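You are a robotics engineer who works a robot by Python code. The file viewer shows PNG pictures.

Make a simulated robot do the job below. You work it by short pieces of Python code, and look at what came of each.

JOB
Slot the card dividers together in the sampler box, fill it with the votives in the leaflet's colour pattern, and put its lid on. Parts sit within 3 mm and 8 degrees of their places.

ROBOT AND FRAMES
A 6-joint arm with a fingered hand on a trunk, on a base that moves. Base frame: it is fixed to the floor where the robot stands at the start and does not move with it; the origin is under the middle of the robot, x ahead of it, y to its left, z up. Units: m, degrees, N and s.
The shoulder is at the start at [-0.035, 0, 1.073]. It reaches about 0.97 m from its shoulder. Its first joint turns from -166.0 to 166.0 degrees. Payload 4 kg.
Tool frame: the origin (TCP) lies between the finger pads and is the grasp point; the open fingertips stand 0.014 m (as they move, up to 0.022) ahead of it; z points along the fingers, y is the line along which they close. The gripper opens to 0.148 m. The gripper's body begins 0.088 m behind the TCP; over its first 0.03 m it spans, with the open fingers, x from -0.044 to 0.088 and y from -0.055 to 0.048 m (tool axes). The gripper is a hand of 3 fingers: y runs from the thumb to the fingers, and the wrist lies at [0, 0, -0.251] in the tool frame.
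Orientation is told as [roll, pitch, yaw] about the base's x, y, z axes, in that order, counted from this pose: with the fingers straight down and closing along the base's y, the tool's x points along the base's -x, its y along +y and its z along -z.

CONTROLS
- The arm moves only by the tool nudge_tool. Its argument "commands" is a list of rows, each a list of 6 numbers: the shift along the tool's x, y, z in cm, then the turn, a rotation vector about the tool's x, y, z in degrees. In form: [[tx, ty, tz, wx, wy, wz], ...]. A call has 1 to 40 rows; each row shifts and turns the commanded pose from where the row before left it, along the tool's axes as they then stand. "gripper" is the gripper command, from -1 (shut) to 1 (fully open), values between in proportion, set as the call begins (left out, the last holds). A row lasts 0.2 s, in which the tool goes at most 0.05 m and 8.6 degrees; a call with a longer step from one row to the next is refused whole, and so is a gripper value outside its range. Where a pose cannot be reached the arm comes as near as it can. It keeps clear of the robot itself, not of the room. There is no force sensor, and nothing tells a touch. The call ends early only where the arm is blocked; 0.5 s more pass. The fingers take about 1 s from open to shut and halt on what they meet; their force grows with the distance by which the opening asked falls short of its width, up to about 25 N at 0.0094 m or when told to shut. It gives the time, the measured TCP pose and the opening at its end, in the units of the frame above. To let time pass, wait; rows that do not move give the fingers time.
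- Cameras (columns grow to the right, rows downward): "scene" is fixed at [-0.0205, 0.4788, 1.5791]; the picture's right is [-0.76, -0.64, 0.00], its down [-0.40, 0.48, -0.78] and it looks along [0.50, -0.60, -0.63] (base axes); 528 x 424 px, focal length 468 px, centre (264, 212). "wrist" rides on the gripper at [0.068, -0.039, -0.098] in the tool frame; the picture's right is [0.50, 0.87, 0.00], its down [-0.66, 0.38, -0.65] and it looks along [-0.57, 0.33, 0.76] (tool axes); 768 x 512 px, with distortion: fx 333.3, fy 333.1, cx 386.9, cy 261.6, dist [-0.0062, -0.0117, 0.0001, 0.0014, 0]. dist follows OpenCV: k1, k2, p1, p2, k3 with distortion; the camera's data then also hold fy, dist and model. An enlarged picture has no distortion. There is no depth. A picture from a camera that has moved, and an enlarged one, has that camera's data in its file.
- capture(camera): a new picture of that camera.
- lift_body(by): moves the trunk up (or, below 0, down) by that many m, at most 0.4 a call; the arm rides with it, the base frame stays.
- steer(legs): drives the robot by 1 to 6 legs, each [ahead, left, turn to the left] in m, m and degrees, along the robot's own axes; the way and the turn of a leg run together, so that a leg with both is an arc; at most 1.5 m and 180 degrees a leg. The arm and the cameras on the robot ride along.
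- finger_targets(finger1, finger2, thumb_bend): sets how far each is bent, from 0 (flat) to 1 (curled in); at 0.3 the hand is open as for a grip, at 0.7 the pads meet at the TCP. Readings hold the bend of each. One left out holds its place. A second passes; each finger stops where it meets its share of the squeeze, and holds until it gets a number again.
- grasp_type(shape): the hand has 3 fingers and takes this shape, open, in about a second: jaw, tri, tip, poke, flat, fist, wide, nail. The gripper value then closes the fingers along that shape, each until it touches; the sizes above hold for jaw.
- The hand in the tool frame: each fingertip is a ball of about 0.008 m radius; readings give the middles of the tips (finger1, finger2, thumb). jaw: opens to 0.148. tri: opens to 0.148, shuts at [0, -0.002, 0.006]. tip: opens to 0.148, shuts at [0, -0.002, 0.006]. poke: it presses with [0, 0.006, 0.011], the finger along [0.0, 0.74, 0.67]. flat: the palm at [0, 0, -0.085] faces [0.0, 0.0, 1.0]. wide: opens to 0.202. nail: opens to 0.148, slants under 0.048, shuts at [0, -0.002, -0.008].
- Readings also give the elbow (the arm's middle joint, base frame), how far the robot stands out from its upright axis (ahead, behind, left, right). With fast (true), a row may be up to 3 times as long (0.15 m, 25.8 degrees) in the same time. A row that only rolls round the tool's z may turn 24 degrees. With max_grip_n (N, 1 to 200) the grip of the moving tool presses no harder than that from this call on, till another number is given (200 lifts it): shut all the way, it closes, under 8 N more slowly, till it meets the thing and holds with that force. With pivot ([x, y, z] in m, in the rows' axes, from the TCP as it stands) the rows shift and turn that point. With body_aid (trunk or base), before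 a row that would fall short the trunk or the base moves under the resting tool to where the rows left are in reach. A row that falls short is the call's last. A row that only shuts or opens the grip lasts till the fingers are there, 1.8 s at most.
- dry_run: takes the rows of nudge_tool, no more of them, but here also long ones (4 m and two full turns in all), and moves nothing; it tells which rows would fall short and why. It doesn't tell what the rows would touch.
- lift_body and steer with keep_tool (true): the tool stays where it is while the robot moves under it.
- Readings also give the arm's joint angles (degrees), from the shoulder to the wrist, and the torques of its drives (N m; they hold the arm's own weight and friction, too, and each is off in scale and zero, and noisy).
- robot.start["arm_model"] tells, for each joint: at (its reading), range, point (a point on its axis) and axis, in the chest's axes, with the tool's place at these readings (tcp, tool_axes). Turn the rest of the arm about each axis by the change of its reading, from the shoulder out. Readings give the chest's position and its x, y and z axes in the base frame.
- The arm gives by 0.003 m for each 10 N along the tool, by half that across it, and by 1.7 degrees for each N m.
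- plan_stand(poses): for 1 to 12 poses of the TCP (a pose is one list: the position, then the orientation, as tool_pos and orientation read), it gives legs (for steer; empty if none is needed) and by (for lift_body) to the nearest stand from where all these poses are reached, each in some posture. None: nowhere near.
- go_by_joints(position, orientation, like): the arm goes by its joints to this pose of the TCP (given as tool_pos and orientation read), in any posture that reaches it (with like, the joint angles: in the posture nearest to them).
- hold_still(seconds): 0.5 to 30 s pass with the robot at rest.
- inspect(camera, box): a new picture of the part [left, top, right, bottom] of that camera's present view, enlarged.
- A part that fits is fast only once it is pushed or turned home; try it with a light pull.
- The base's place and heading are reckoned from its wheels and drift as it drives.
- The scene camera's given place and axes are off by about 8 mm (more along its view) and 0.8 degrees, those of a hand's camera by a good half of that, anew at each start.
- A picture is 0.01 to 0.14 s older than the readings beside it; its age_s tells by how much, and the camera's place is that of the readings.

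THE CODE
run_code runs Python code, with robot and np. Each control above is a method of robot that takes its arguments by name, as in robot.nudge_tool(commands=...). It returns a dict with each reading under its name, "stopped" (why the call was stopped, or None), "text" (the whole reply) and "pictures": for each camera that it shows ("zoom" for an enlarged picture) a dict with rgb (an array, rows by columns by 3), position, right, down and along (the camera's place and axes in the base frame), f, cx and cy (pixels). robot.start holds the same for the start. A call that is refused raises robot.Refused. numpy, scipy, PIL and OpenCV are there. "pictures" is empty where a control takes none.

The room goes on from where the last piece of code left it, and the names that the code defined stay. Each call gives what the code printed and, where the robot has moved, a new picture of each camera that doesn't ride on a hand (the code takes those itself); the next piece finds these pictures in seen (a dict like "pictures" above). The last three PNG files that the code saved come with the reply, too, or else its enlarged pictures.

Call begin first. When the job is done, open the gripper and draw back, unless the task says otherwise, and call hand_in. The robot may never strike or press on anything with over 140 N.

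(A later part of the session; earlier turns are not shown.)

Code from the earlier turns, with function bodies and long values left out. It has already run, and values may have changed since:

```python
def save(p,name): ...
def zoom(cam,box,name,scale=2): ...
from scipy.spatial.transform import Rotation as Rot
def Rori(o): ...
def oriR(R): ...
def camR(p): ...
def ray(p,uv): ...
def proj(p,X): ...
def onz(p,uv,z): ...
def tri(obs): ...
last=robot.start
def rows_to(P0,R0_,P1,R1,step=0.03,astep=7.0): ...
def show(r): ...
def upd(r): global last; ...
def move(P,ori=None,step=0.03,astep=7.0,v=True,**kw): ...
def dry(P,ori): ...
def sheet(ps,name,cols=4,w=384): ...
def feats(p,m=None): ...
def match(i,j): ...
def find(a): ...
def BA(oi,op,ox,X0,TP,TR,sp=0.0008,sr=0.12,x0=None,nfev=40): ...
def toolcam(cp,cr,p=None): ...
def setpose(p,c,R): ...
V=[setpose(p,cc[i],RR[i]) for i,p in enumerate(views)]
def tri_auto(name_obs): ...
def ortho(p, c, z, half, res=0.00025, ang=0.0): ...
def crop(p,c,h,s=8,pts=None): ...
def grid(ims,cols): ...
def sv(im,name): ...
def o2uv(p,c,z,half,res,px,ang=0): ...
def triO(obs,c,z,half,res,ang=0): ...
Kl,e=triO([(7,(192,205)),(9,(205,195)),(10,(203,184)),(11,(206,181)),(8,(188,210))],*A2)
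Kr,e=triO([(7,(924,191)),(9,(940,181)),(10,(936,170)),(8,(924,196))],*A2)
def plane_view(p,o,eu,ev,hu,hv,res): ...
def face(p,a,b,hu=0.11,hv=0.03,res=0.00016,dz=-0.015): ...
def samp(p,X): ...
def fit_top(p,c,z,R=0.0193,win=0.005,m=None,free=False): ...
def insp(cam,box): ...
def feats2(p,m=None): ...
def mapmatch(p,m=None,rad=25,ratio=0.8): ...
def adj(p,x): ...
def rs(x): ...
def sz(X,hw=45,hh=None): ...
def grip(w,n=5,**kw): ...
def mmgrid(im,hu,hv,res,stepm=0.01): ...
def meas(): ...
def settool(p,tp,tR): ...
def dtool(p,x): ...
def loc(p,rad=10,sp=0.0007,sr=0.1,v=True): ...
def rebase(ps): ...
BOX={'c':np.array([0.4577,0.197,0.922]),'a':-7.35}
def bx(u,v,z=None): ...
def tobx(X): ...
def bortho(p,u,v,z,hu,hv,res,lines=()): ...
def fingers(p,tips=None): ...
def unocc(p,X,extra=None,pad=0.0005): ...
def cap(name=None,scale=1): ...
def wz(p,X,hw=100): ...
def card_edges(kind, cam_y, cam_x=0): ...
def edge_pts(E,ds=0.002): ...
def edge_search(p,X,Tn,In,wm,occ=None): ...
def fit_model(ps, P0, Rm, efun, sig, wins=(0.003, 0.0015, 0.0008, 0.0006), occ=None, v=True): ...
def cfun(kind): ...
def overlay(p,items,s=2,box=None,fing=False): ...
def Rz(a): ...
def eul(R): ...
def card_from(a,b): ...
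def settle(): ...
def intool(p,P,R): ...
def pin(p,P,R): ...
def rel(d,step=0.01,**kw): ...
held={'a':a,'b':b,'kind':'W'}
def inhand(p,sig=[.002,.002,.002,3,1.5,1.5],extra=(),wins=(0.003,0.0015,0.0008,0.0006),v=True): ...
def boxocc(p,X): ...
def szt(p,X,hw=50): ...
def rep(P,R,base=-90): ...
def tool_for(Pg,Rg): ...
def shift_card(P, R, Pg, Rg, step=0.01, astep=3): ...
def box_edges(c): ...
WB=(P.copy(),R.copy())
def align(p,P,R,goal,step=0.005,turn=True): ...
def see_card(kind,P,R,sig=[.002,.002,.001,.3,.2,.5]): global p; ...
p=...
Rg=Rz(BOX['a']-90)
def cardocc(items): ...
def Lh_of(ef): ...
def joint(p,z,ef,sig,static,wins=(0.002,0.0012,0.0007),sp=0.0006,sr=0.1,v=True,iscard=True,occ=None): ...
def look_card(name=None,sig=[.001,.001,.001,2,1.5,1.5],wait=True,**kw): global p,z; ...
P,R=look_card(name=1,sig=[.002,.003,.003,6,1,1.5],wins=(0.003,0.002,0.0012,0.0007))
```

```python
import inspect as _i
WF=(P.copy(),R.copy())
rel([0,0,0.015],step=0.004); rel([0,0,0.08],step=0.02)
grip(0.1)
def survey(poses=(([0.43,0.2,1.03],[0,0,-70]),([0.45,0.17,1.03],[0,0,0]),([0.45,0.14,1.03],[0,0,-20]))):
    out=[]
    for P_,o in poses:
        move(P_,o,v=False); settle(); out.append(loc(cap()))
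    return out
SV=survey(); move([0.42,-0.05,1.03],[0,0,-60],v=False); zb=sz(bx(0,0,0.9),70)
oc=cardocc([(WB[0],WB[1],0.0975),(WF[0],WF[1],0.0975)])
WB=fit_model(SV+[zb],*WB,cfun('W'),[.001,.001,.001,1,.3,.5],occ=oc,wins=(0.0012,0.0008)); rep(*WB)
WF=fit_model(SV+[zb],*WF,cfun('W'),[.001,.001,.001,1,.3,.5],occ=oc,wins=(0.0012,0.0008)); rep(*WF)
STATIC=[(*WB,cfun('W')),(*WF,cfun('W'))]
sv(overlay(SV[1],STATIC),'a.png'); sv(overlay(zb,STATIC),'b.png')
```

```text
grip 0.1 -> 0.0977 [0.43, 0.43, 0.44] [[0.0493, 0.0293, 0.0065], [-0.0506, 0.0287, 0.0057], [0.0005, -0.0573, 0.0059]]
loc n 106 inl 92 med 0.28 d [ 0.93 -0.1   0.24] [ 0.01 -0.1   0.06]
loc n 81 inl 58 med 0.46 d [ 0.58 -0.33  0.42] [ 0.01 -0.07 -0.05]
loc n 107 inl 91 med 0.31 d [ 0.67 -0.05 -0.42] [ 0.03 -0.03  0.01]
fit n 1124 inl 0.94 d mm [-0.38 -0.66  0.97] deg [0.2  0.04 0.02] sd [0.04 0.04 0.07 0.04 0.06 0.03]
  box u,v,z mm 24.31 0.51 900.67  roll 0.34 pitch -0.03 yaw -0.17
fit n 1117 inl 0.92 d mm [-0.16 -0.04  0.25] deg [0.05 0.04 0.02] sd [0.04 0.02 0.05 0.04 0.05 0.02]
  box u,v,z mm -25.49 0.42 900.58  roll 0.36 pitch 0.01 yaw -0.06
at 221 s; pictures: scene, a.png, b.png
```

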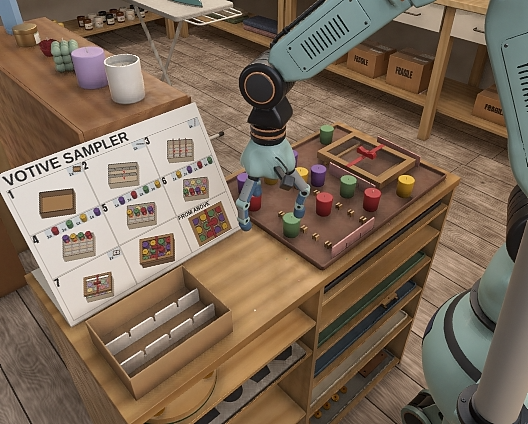

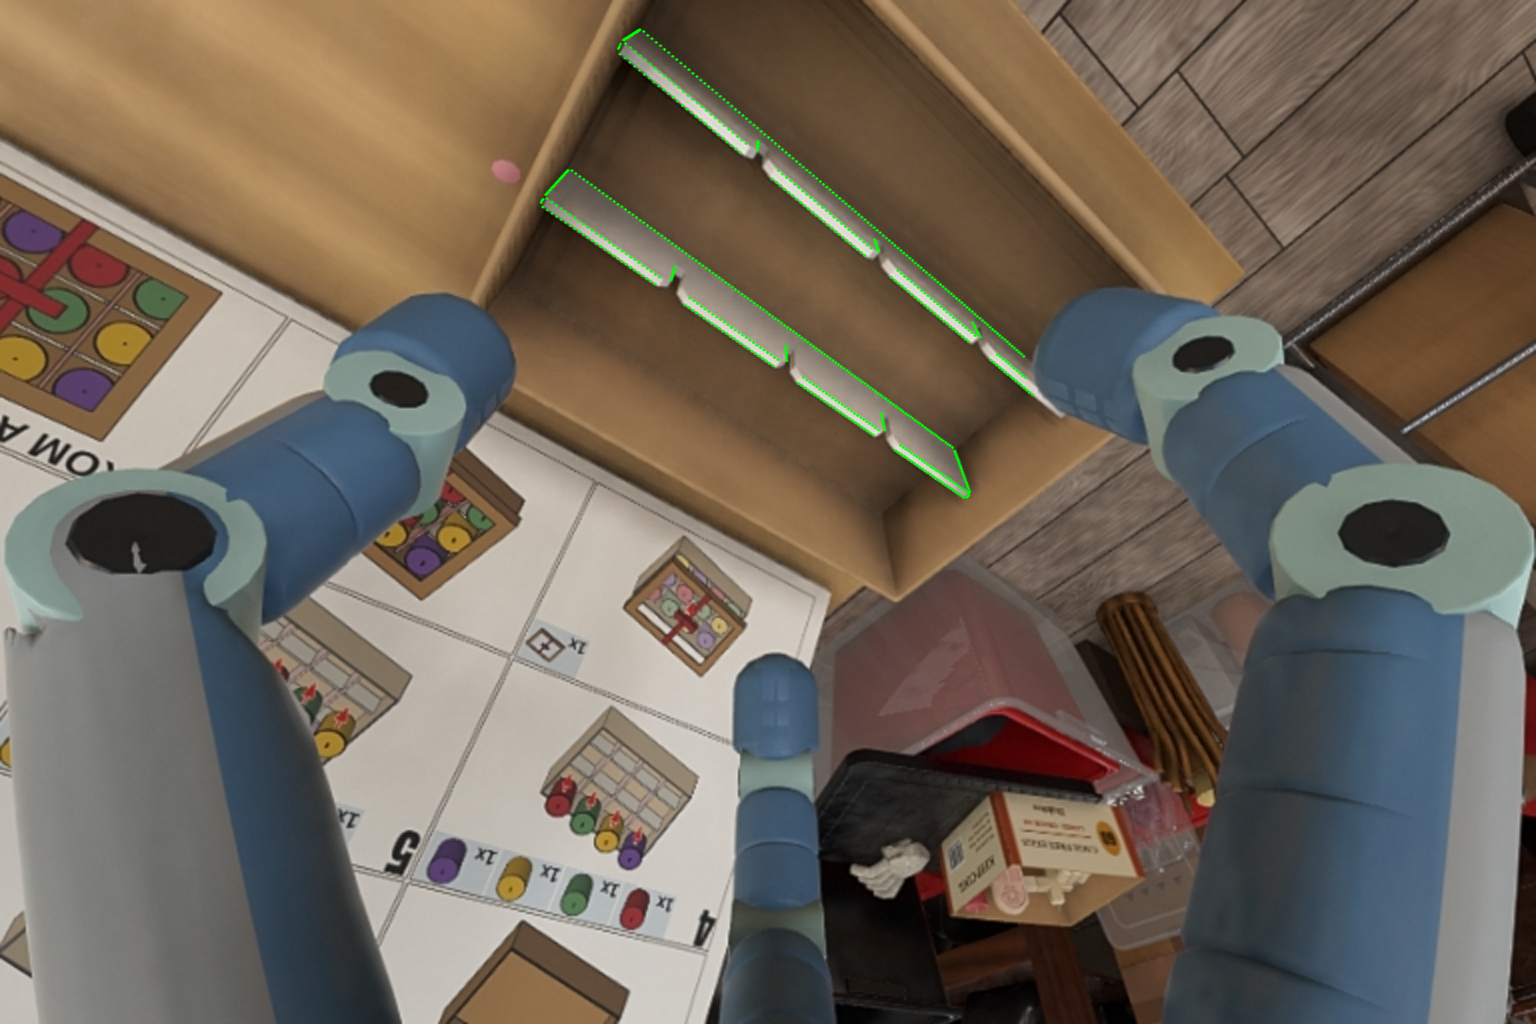

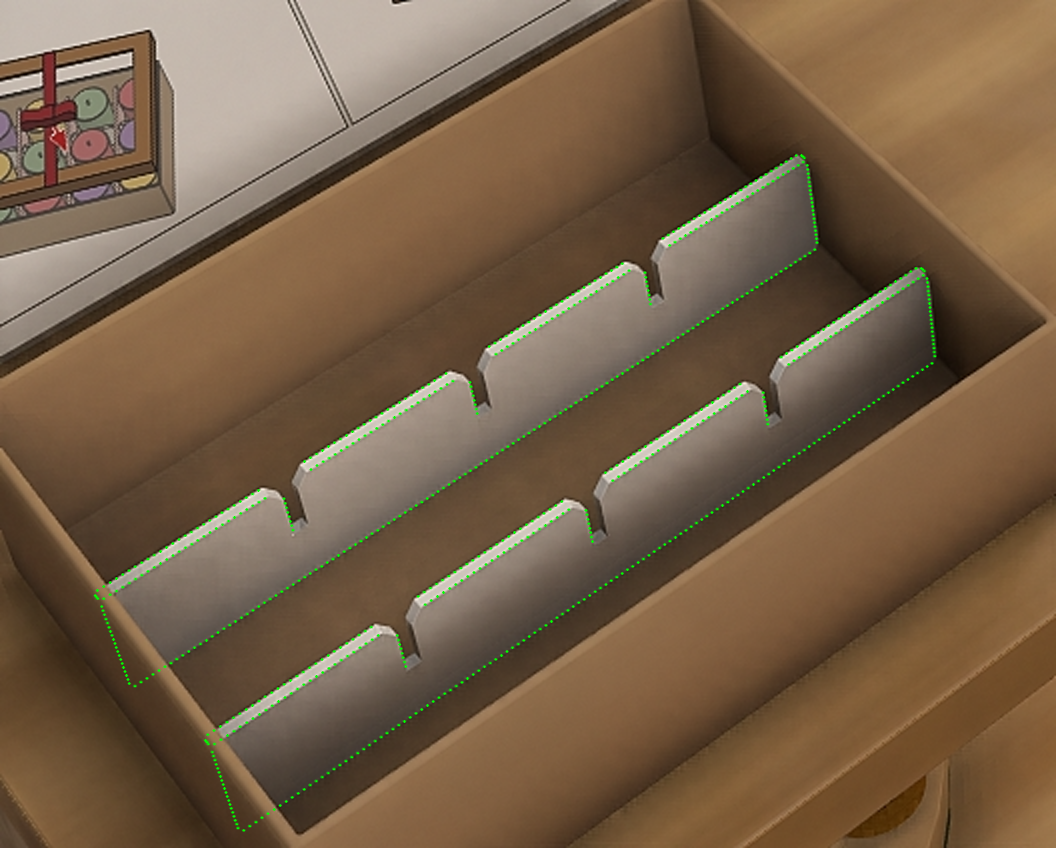

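```python
K1P,K1R=card_from(Kl,Kr); K1P,K1R=fit_model([V[i] for i in (7,8,9,10,11)],K1P,K1R,cfun('K'),[.002,.002,.002,1,.3,1],wins=(0.0015,0.001,0.0008)); print(K1P,eul(K1R))
def approach_card(kind,P,R,w=0.024,y=-0.0033,x=0.0,zg=-0.002,final=True):
    yaw=eul(R)[2]; R=Rz(yaw); G=P-Rori([0,0,yaw])@np.array([x,y,0])
    move([G[0],G[1],1.0],[0,0,yaw],v=False); grip(w,n=3)
    move([G[0],G[1],0.932],step=0.015,v=False); P,R=see_card(kind,P,R,[.002,.003,.001,.3,.2,.7])
    align(p,P,R,[x,y,0.019]); P,R=see_card(kind,P,R)
    if final:
        align(p,P,R,[x,y,zg]); P,R=see_card(kind,P,R); a,b=intool(p,P,R)
        if np.abs(a-[x,y,zg]).max()>0.0007: align(p,P,R,[x,y,zg]); P,R=see_card(kind,P,R)
    held.update(kind=kind); held['a'],held['b']=intool(p,P,R)
    sv(overlay(p,[(P,R,cfun(kind))]),'a.png'); show(last); return P,R
P,R=approach_card('K',K1P,K1R)
```

```text
fit n 1153 inl 0.67 d mm [-0.29  0.27  0.22] deg [-0.13 -0.03 -0.05] sd [0.05 0.02 0.04 0.05 0.05 0.02]
[ 0.3253 -0.2349  0.9024] [ -0.135   -0.0312 -96.4641]
grip 0.024 -> 0.0222 [0.64, 0.64, 0.64] [[0.0171, 0.0102, 0.0062], [-0.0166, 0.0096, 0.0058], [0.0001, -0.0194, 0.0054]]
fit n 191 inl 1.00 d mm [-0.64 -0.32  0.41] deg [-0.05  0.06  0.02] sd [0.08 0.08 0.27 0.1  0.17 0.06]
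in tool mm [ 1.28 -2.76 29.86] deg [ 0.16 -0.07 -0.27]
fit n 214 inl 0.98 d mm [ 0.6   0.35 -0.08] deg [ 0.05  0.04 -0.08] sd [0.08 0.11 0.35 0.11 0.17 0.06]
in tool mm [-0.06 -4.22 18.71] deg [ 0.22 -0.02  0.22]
fit n 232 inl 0.97 d mm [-0.21 -0.35  0.47] deg [ 0.04 -0.02  0.01] sd [0.08 0.1  0.26 0.11 0.15 0.06]
in tool mm [-0.37 -2.74 -2.05] deg [ 0.29  0.01 -0.26]
t 230.1 pos [0.328, -0.2343, 0.9011] ori [-0.3, 0.1, -96.4] w 0.023 J [3.9, 19.6, 0.0, 135.8, 1.5, 18.7, -6.3] stop None
at 230 s; pictures: scene, a.png
```

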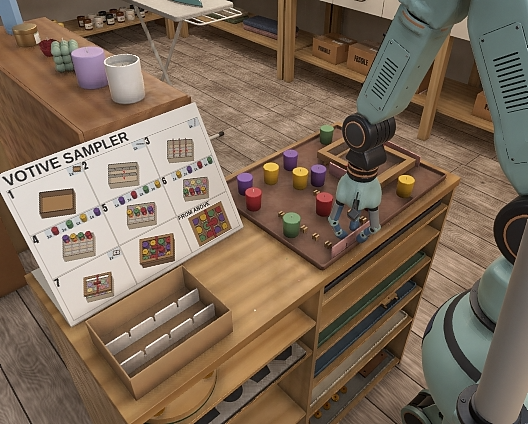

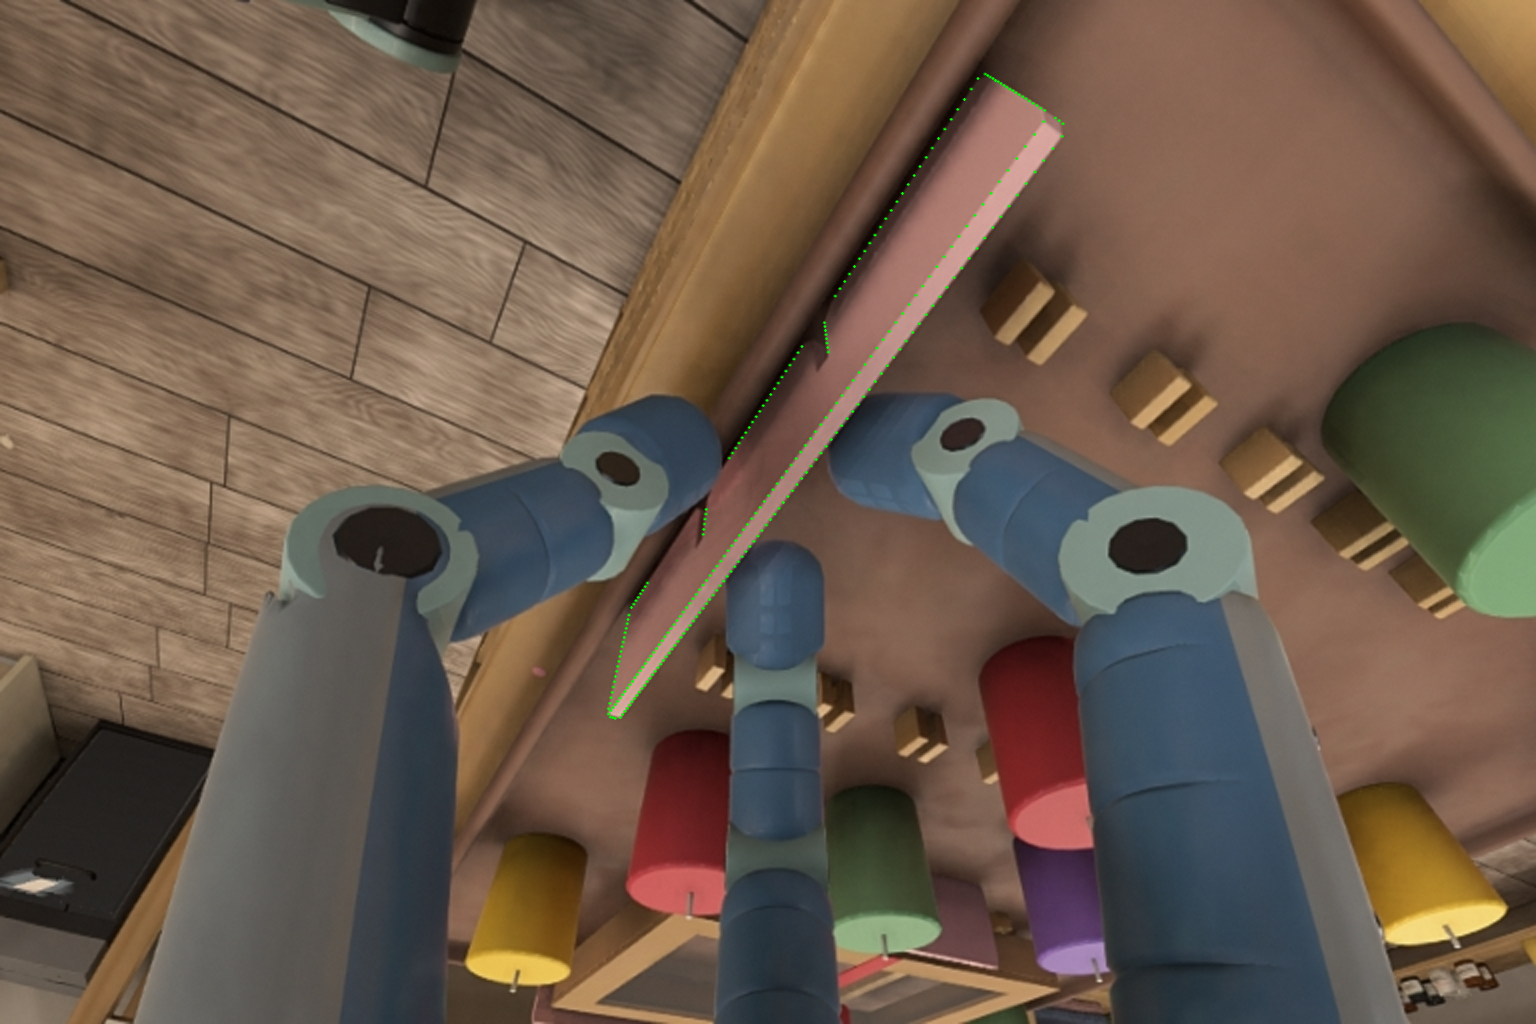

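```python
def take_card(up=0.08):
    global p
    grip(0,n=8,max_grip_n=6); p=cap(); P,R=inhand(p,[.002,.002,.001,5,1,2])
    rel([0,0,0.012],step=0.003); p=cap(); inhand(p); rel([0,0,up],step=0.015)
    for k in range(2): settle(); p=cap(); P,R=inhand(p,v=False)
    print(last['fingertips'],last['gripper_width'])
    sv(overlay(p,[(P,R,cfun(held['kind']))]),'a.png'); return P,R
P,R=take_card()
```

```text
grip 0 -> 0.0022 [0.7, 0.7, 0.69] [[0.0062, 0.005, 0.0053], [-0.0077, 0.0058, 0.0062], [-0.0002, -0.0093, 0.0054]]
fit n 191 inl 0.98 d mm [0.13 0.01 0.54] deg [ 2.27 -0.43 -1.11] sd [0.11 0.15 0.35 0.15 0.26 0.1 ]
in tool mm [-0.5  -2.74 -2.59] deg [ 2.57 -0.39 -1.38]
fit n 194 inl 0.97 d mm [-0.22 -0.49  0.33] deg [ 0.32 -0.88  0.82] sd [0.12 0.14 0.39 0.15 0.28 0.1 ]
in tool mm [-0.27 -3.24 -2.9 ] deg [ 2.88 -1.31 -0.61]
in tool mm [-0.37 -3.58 -2.76] deg [ 2.89 -1.44 -1.13]
in tool mm [-0.36 -3.6  -2.78] deg [ 2.89 -1.45 -1.14]
[[0.007, 0.0038, 0.0056], [-0.0069, 0.0046, 0.0048], [0.0005, -0.0097, 0.0066]] 0.002
at 236 s; pictures: scene, a.png
```

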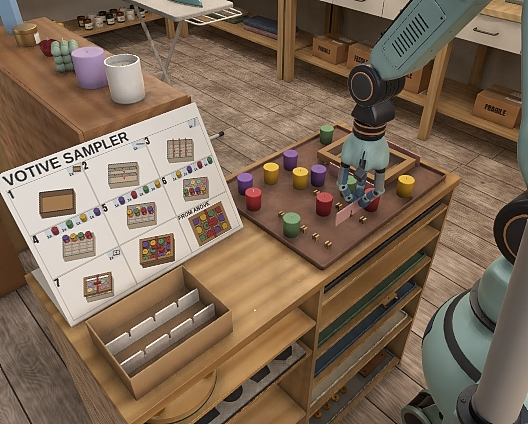

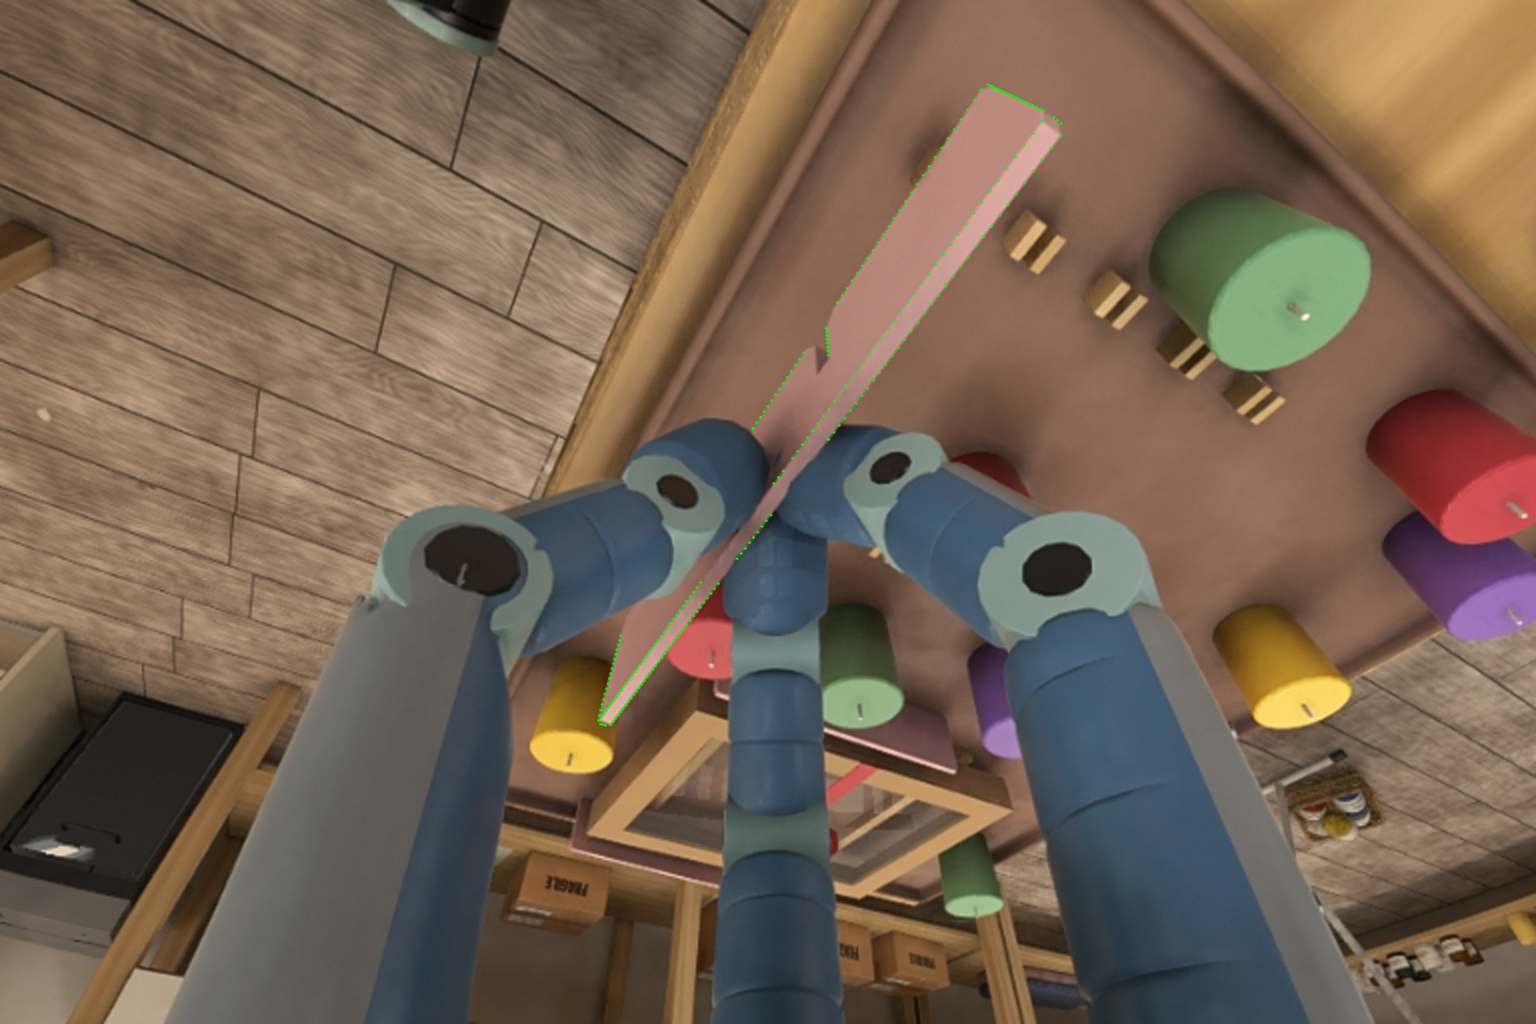

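```python
def servo(P,R,Pg,Rg,step=0.004,astep=2,gain=0.6):
    # small sideways and angular errors are corrected only in part, as the arm overshoots them
    d=Pg-P; d[:2]*=np.where(abs(d[:2])<0.0015,gain,1); rv=Rot.from_matrix(Rg@R.T).as_rotvec(degrees=True); rv*=np.where(abs(rv)<0.7,gain,1)
    return shift_card(P,R,P+d,Rot.from_rotvec(rv,degrees=True).as_matrix()@R,step=step,astep=astep)
U0=-0.0003; V0=0.00045
def bring_pink(v):
    Rg=Rz(BOX['a']+10)
    move([0.42,-0.12,1.0],[0,0,-50],step=0.025,v=False)
    tp,tR=tool_for(bx(U0,v,1.0),Rg); move(tp,tR,v=False,step=0.025,astep=5)
    tp,tR=tool_for(bx(U0,v,0.968),Rg); move(tp,tR,step=0.012)
    P,R=look_card(wins=(0.004,0.002,0.0012,0.0007),sig=[.001,.001,.001,3,2,2]); servo(P,R,bx(U0,v,0.962),Rg); return look_card(name=1)
P,R=bring_pink(V0)
```

```text
t 241.8 pos [0.4556, 0.2009, 0.9646] ori [-2.7, 1.3, 3.5] w 0.002 J [-47.1, 41.9, 0.0, 78.1, -7.0, 58.7, -50.1] stop None
   err mm [-0.5861 -0.3334 -0.4536]
joint [(162, 0.99), (201, 0.97), (174, 0.91), (94, 0.91)] nf 54 tool d [ 0.46 -0.75  0.42] [-0.06 -0.06  0.02] | in tool [-0.52 -3.59 -2.52] [ 3.01 -1.25 -1.16]
  box u,v,z mm -1.27 -0.60 967.79  roll 0.28 pitch -0.04 yaw 10.02
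joint [(162, 0.99), (193, 0.97), (175, 0.93), (96, 0.93)] nf 57 tool d [ 0.25 -1.25 -0.56] [-0.03 -0.05 -0.03] | in tool [-0.49 -3.59 -2.56] [ 3.02 -1.39 -1.19]
  box u,v,z mm -0.67 0.14 962.63  roll 0.28 pitch -0.16 yaw 9.99
at 244 s; pictures: scene, a.png, b.png
```

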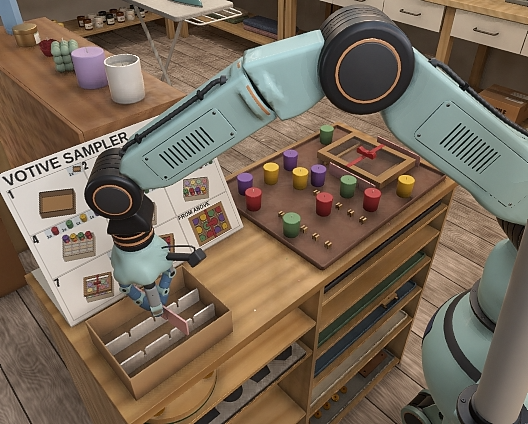

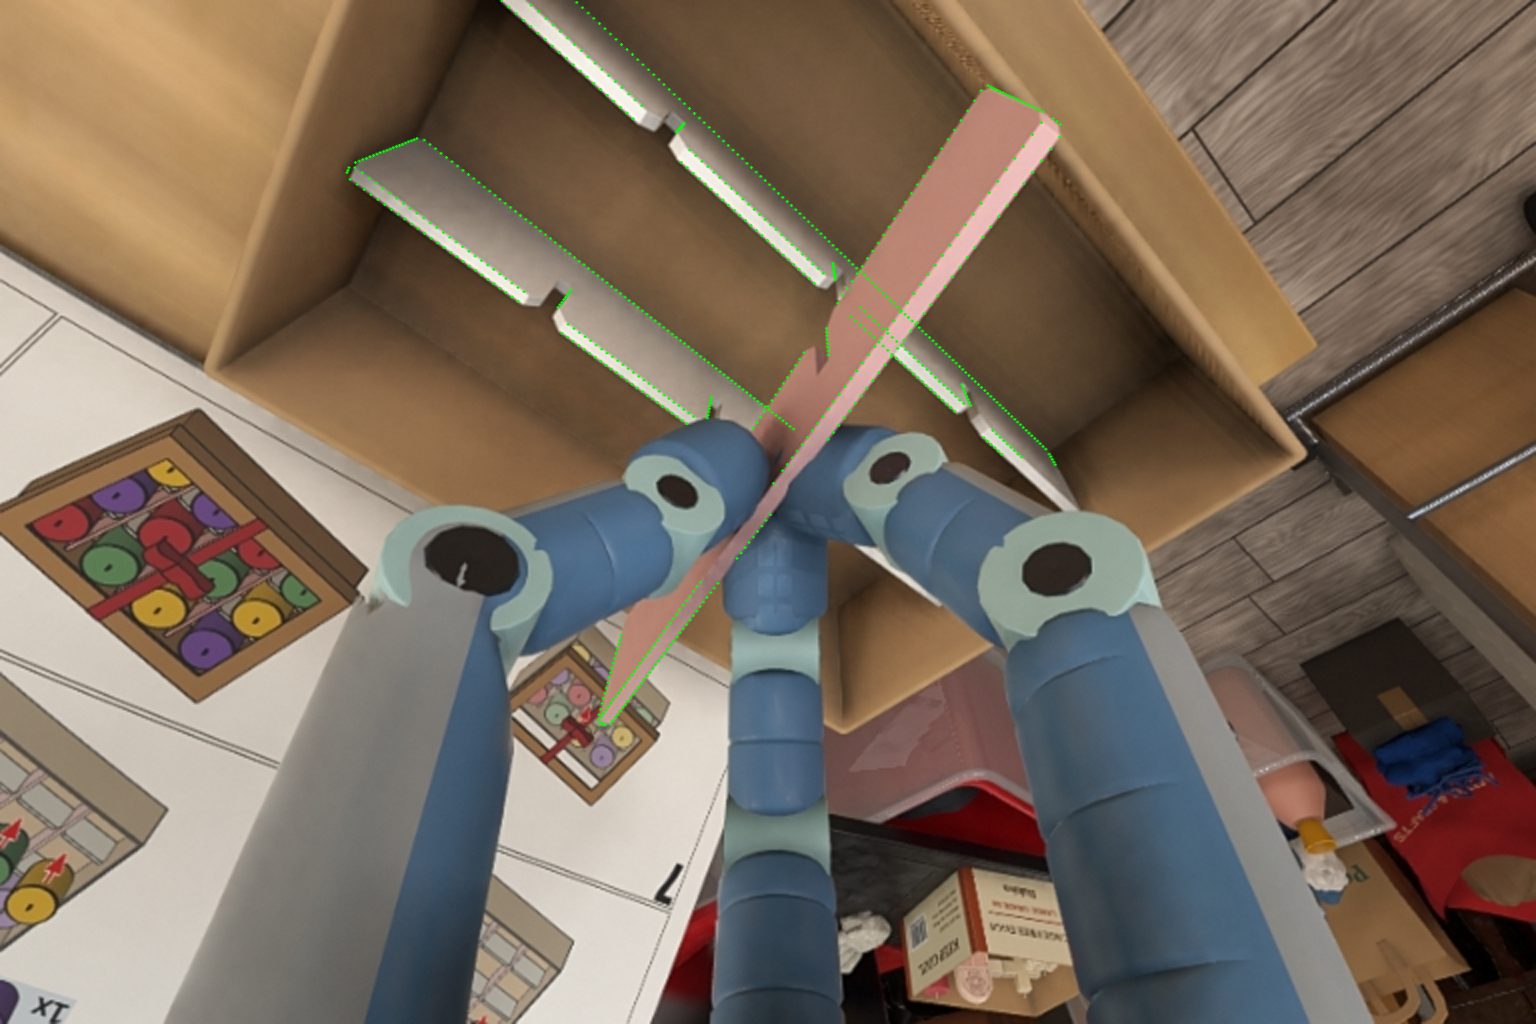

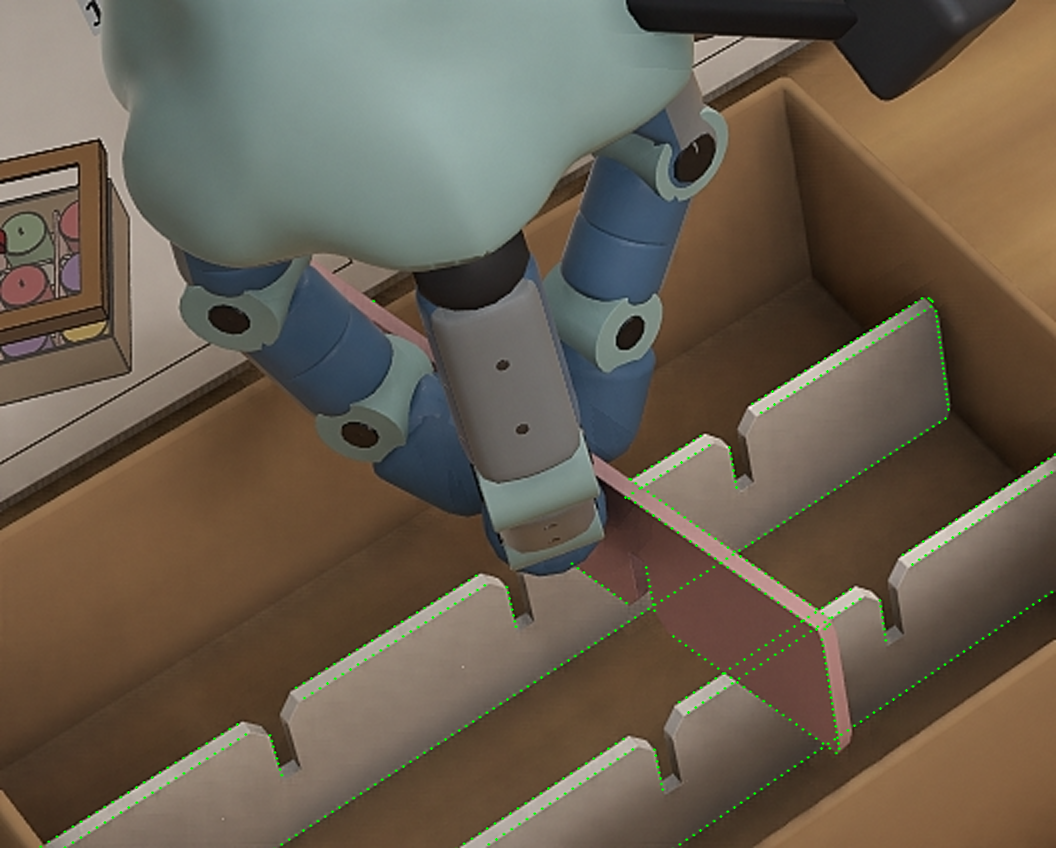

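```python
def enter_pink(P,R,v):
    servo(P,R,bx(U0,v,0.944),Rz(BOX['a']+10)); P,R=look_card()
    Rg=Rz(BOX['a']); servo(P,R,bx(U0,v,0.941),Rg); P,R=look_card()
    servo(P,R,bx(U0,v,0.937),Rg); return look_card(name=1)
P,R=enter_pink(P,R,V0)
```

```text
joint [(149, 0.99), (179, 0.97), (181, 0.97), (96, 0.95)] nf 51 tool d [ 0.33 -0.58  0.5 ] [ 0.01 -0.01  0.03] | in tool [-0.52 -3.52 -2.4 ] [ 3.   -1.29 -1.16]
  box u,v,z mm -0.54 0.41 944.02  roll -0.03 pitch 0.35 yaw 10.01
joint [(129, 0.98), (231, 0.98), (181, 0.98), (93, 0.83)] nf 44 tool d [-0.08 -0.45  0.45] [-0.02 -0.08 -0.07] | in tool [-0.51 -3.59 -2.52] [ 3.08 -1.27 -1.05]
  box u,v,z mm -0.03 0.11 940.17  roll -0.34 pitch 0.11 yaw 0.29
joint [(125, 0.98), (241, 0.97), (180, 0.95), (91, 0.91)] nf 45 tool d [-0.14  0.28 -0.02] [-0.01 -0.02  0.06] | in tool [-0.47 -3.59 -2.55] [ 3.08 -1.42 -1.09]
  box u,v,z mm -0.13 0.13 937.65  roll 0.05 pitch -0.37 yaw -0.24
at 248 s; pictures: scene, a.png, b.png
```

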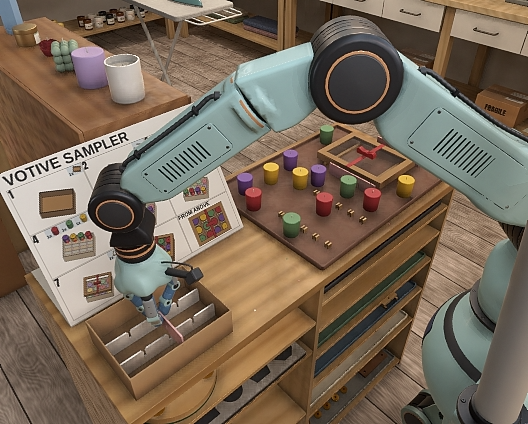

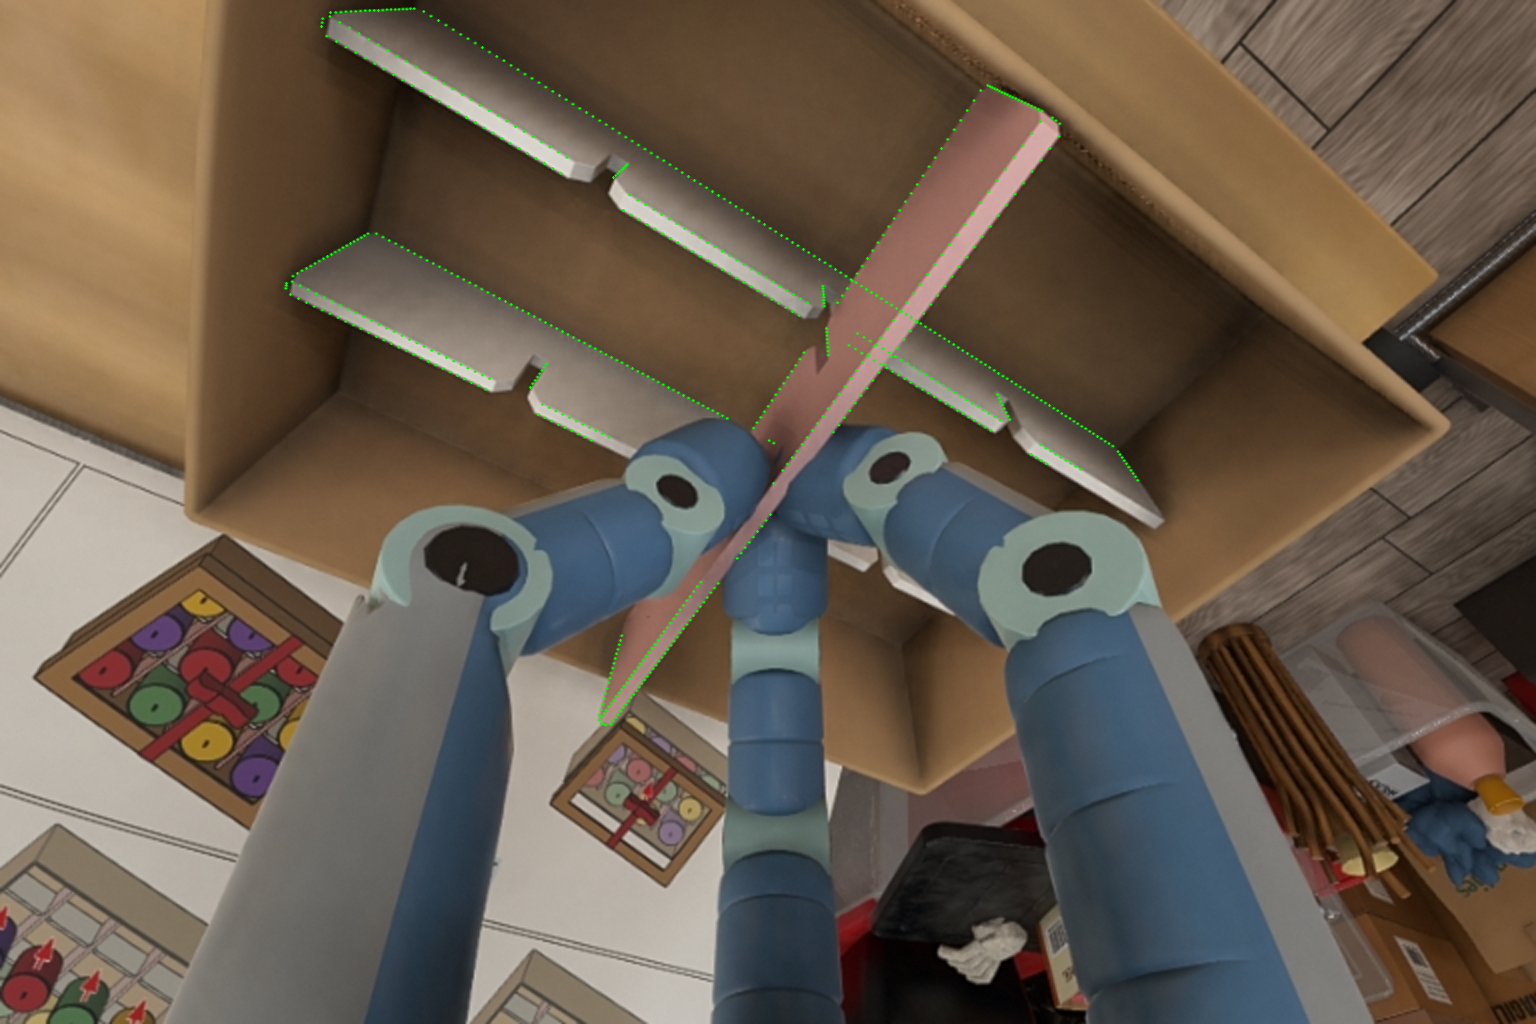

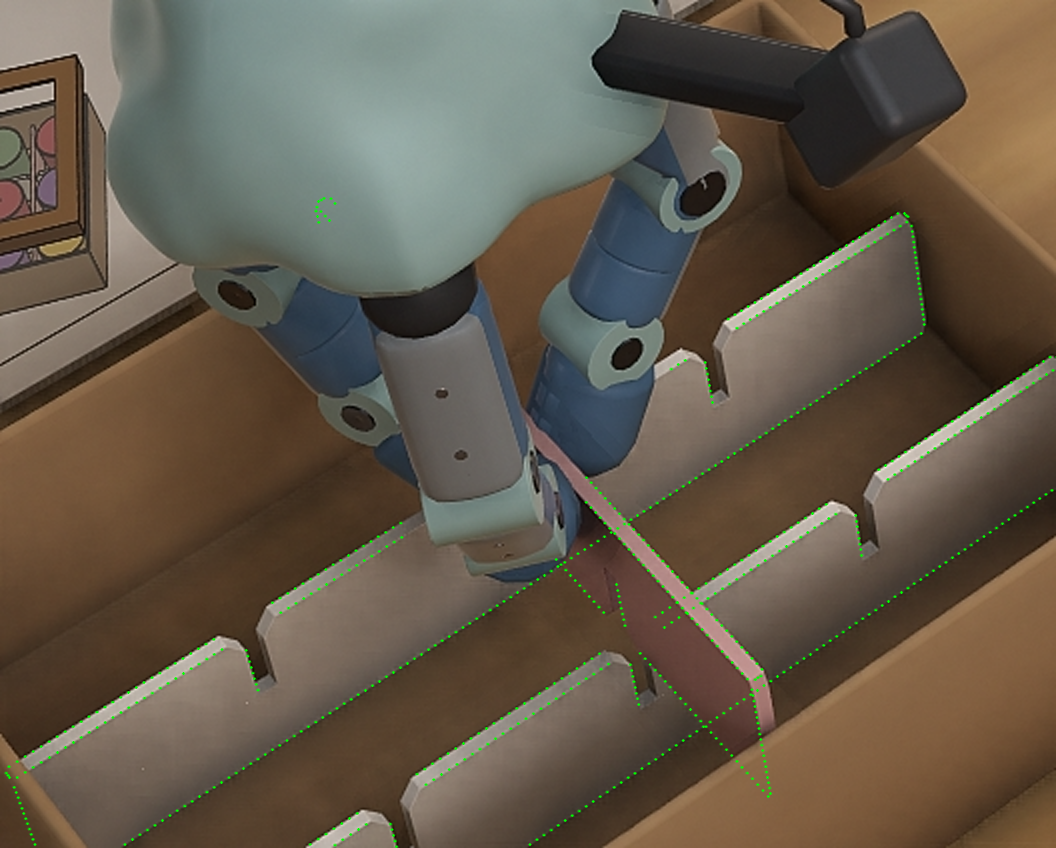

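```python
def seat_pink(P,R,v,zs=(0.929,0.921,0.915,0.909,0.904,0.9008)):
    Rg=Rz(BOX['a'])
    for zt in zs:
        a0=held['a'].copy(); b0=held['b'].copy()
        servo(P,R,bx(U0,v,zt),Rg,step=0.002,gain=0.4); P,R=look_card(name=1)
        if abs(held['a'][2]-a0[2])>0.0012 or np.linalg.norm(Rot.from_matrix(b0.T@held['b']).as_rotvec(degrees=True))>2.0: print('resistance'); break
    return P,R
P,R=seat_pink(P,R,V0)
```

```text
joint [(119, 0.96), (220, 0.96), (177, 0.99), (80, 0.97)] nf 45 tool d [ 0.08 -0.59  0.52] [0.02 0.01 0.02] | in tool [-0.57 -3.6  -2.54] [ 3.17 -1.32 -1.04]
  box u,v,z mm -0.19 0.40 928.76  roll 0.47 pitch 0.10 yaw 0.29
joint [(136, 0.98), (218, 0.96), (170, 0.98), (66, 0.97)] nf 40 tool d [ 0.49 -0.01 -0.05] [ 0.01 -0.05  0.01] | in tool [-0.61 -3.54 -2.4 ] [ 3.15 -1.23 -1.02]
  box u,v,z mm -0.73 0.81 920.41  roll 0.00 pitch 0.17 yaw 0.02
joint [(139, 0.99), (208, 0.96), (176, 0.91), (63, 0.94)] nf 40 tool d [ 0.01 -0.14 -0.44] [ 0.01 -0.05  0.01] | in tool [-0.58 -3.53 -2.34] [ 3.16 -1.19 -1.01]
  box u,v,z mm -0.29 0.37 915.86  roll 0.03 pitch 0.22 yaw 0.02
joint [(137, 0.95), (192, 0.94), (176, 0.89), (57, 0.81)] nf 48 tool d [-0.63 -0.3  -0.16] [-0.01 -0.22 -0.01] | in tool [-0.61 -3.58 -2.48] [ 3.28 -1.02 -0.94]
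  box u,v,z mm -0.13 0.44 909.45  roll 0.14 pitch 0.17 yaw 0.08
joint [(135, 0.97), (184, 0.96), (175, 0.9), (49, 0.94)] nf 39 tool d [0.41 0.31 0.82] [ 0.01 -0.04 -0.  ] | in tool [-0.56 -3.51 -2.29] [ 3.26 -1.15 -1.01]
  box u,v,z mm -0.27 0.52 903.83  roll 0.14 pitch 0.25 yaw 0.03
joint [(134, 0.87), (131, 0.28), (171, 0.78), (47, 0.89)] nf 48 tool d [-0.26 -0.2   0.15] [0.07 0.15 0.1 ] | in tool [-0.57 -3.5  -2.17] [ 3.43 -0.49 -0.92]
  box u,v,z mm -0.75 0.53 901.55  roll 0.14 pitch 0.65 yaw 0.06
at 260 s; pictures: scene, a.png, b.png
```

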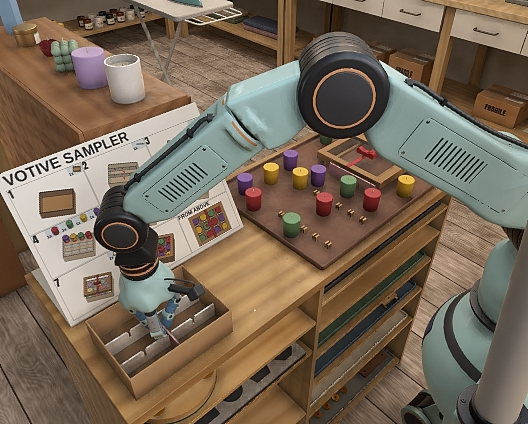

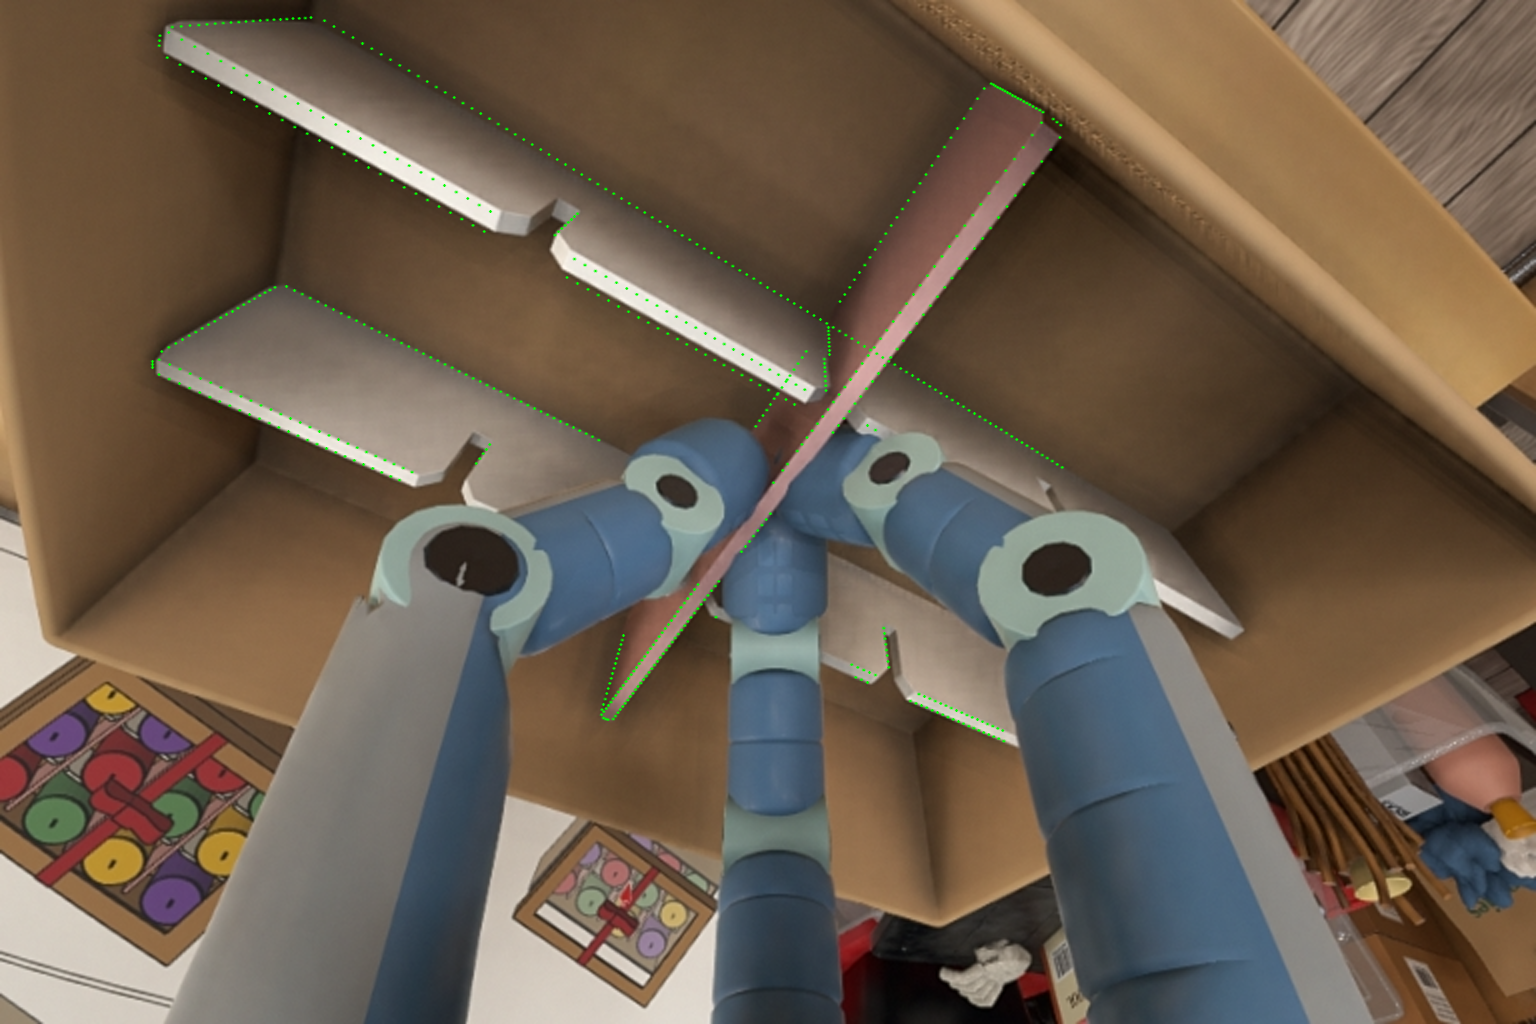

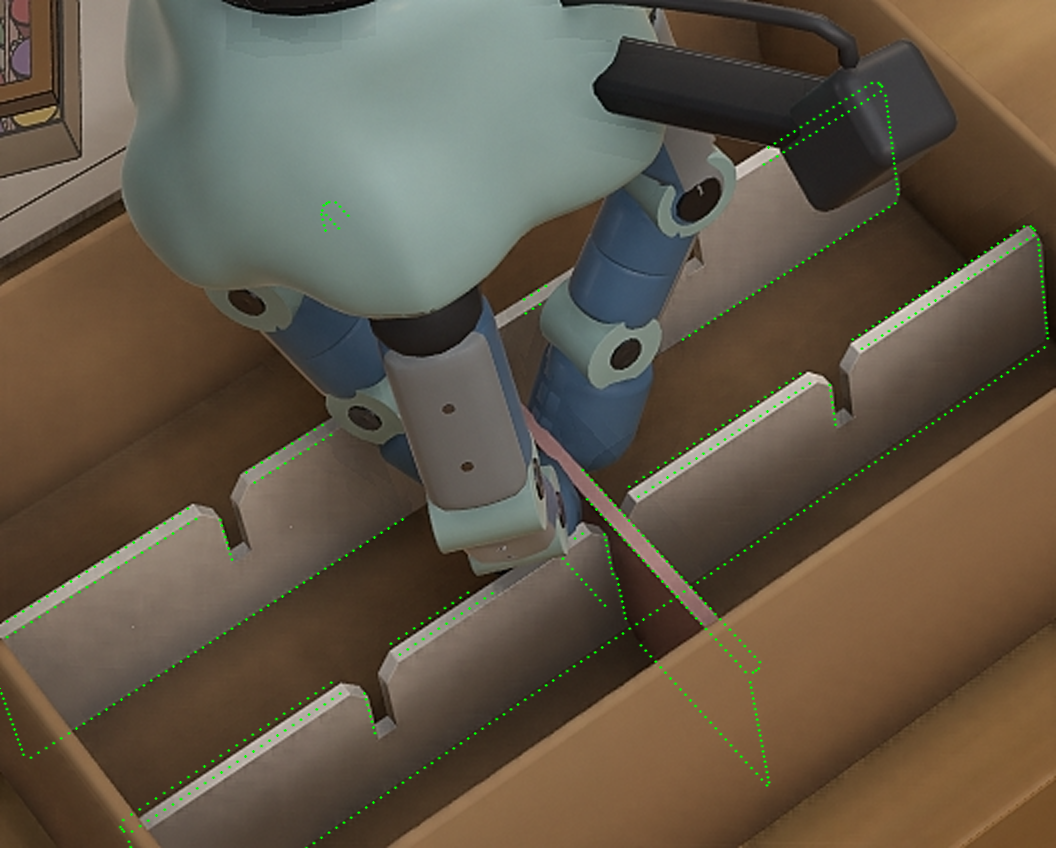

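```python
servo(P,R,bx(U0,V0,0.9085),Rz(BOX['a']),step=0.002,gain=0.4); P,R=look_card()
servo(P,R,bx(U0,V0,0.9145),Rz(BOX['a']),step=0.002,gain=0.4); P,R=look_card(name=1)
```

```text
joint [(141, 0.88), (174, 0.52), (164, 0.47), (56, 0.11)] nf 39 tool d [-0.54 -0.86  1.68] [0.04 0.16 0.02] | in tool [-0.61 -3.37 -1.86] [ 3.24 -1.46 -1.  ]
  box u,v,z mm -1.40 0.99 907.67  roll -0.02 pitch -0.21 yaw 0.08
joint [(129, 0.98), (204, 0.23), (163, 0.9), (57, 0.96)] nf 37 tool d [-0.66  0.8   1.51] [ 0.09  0.11 -0.  ] | in tool [-0.93 -3.43 -1.97] [ 3.21 -1.22 -1.03]
  box u,v,z mm -0.91 0.59 914.28  roll -0.07 pitch 0.00 yaw -0.03
at 263 s; pictures: scene, a.png, b.png
```

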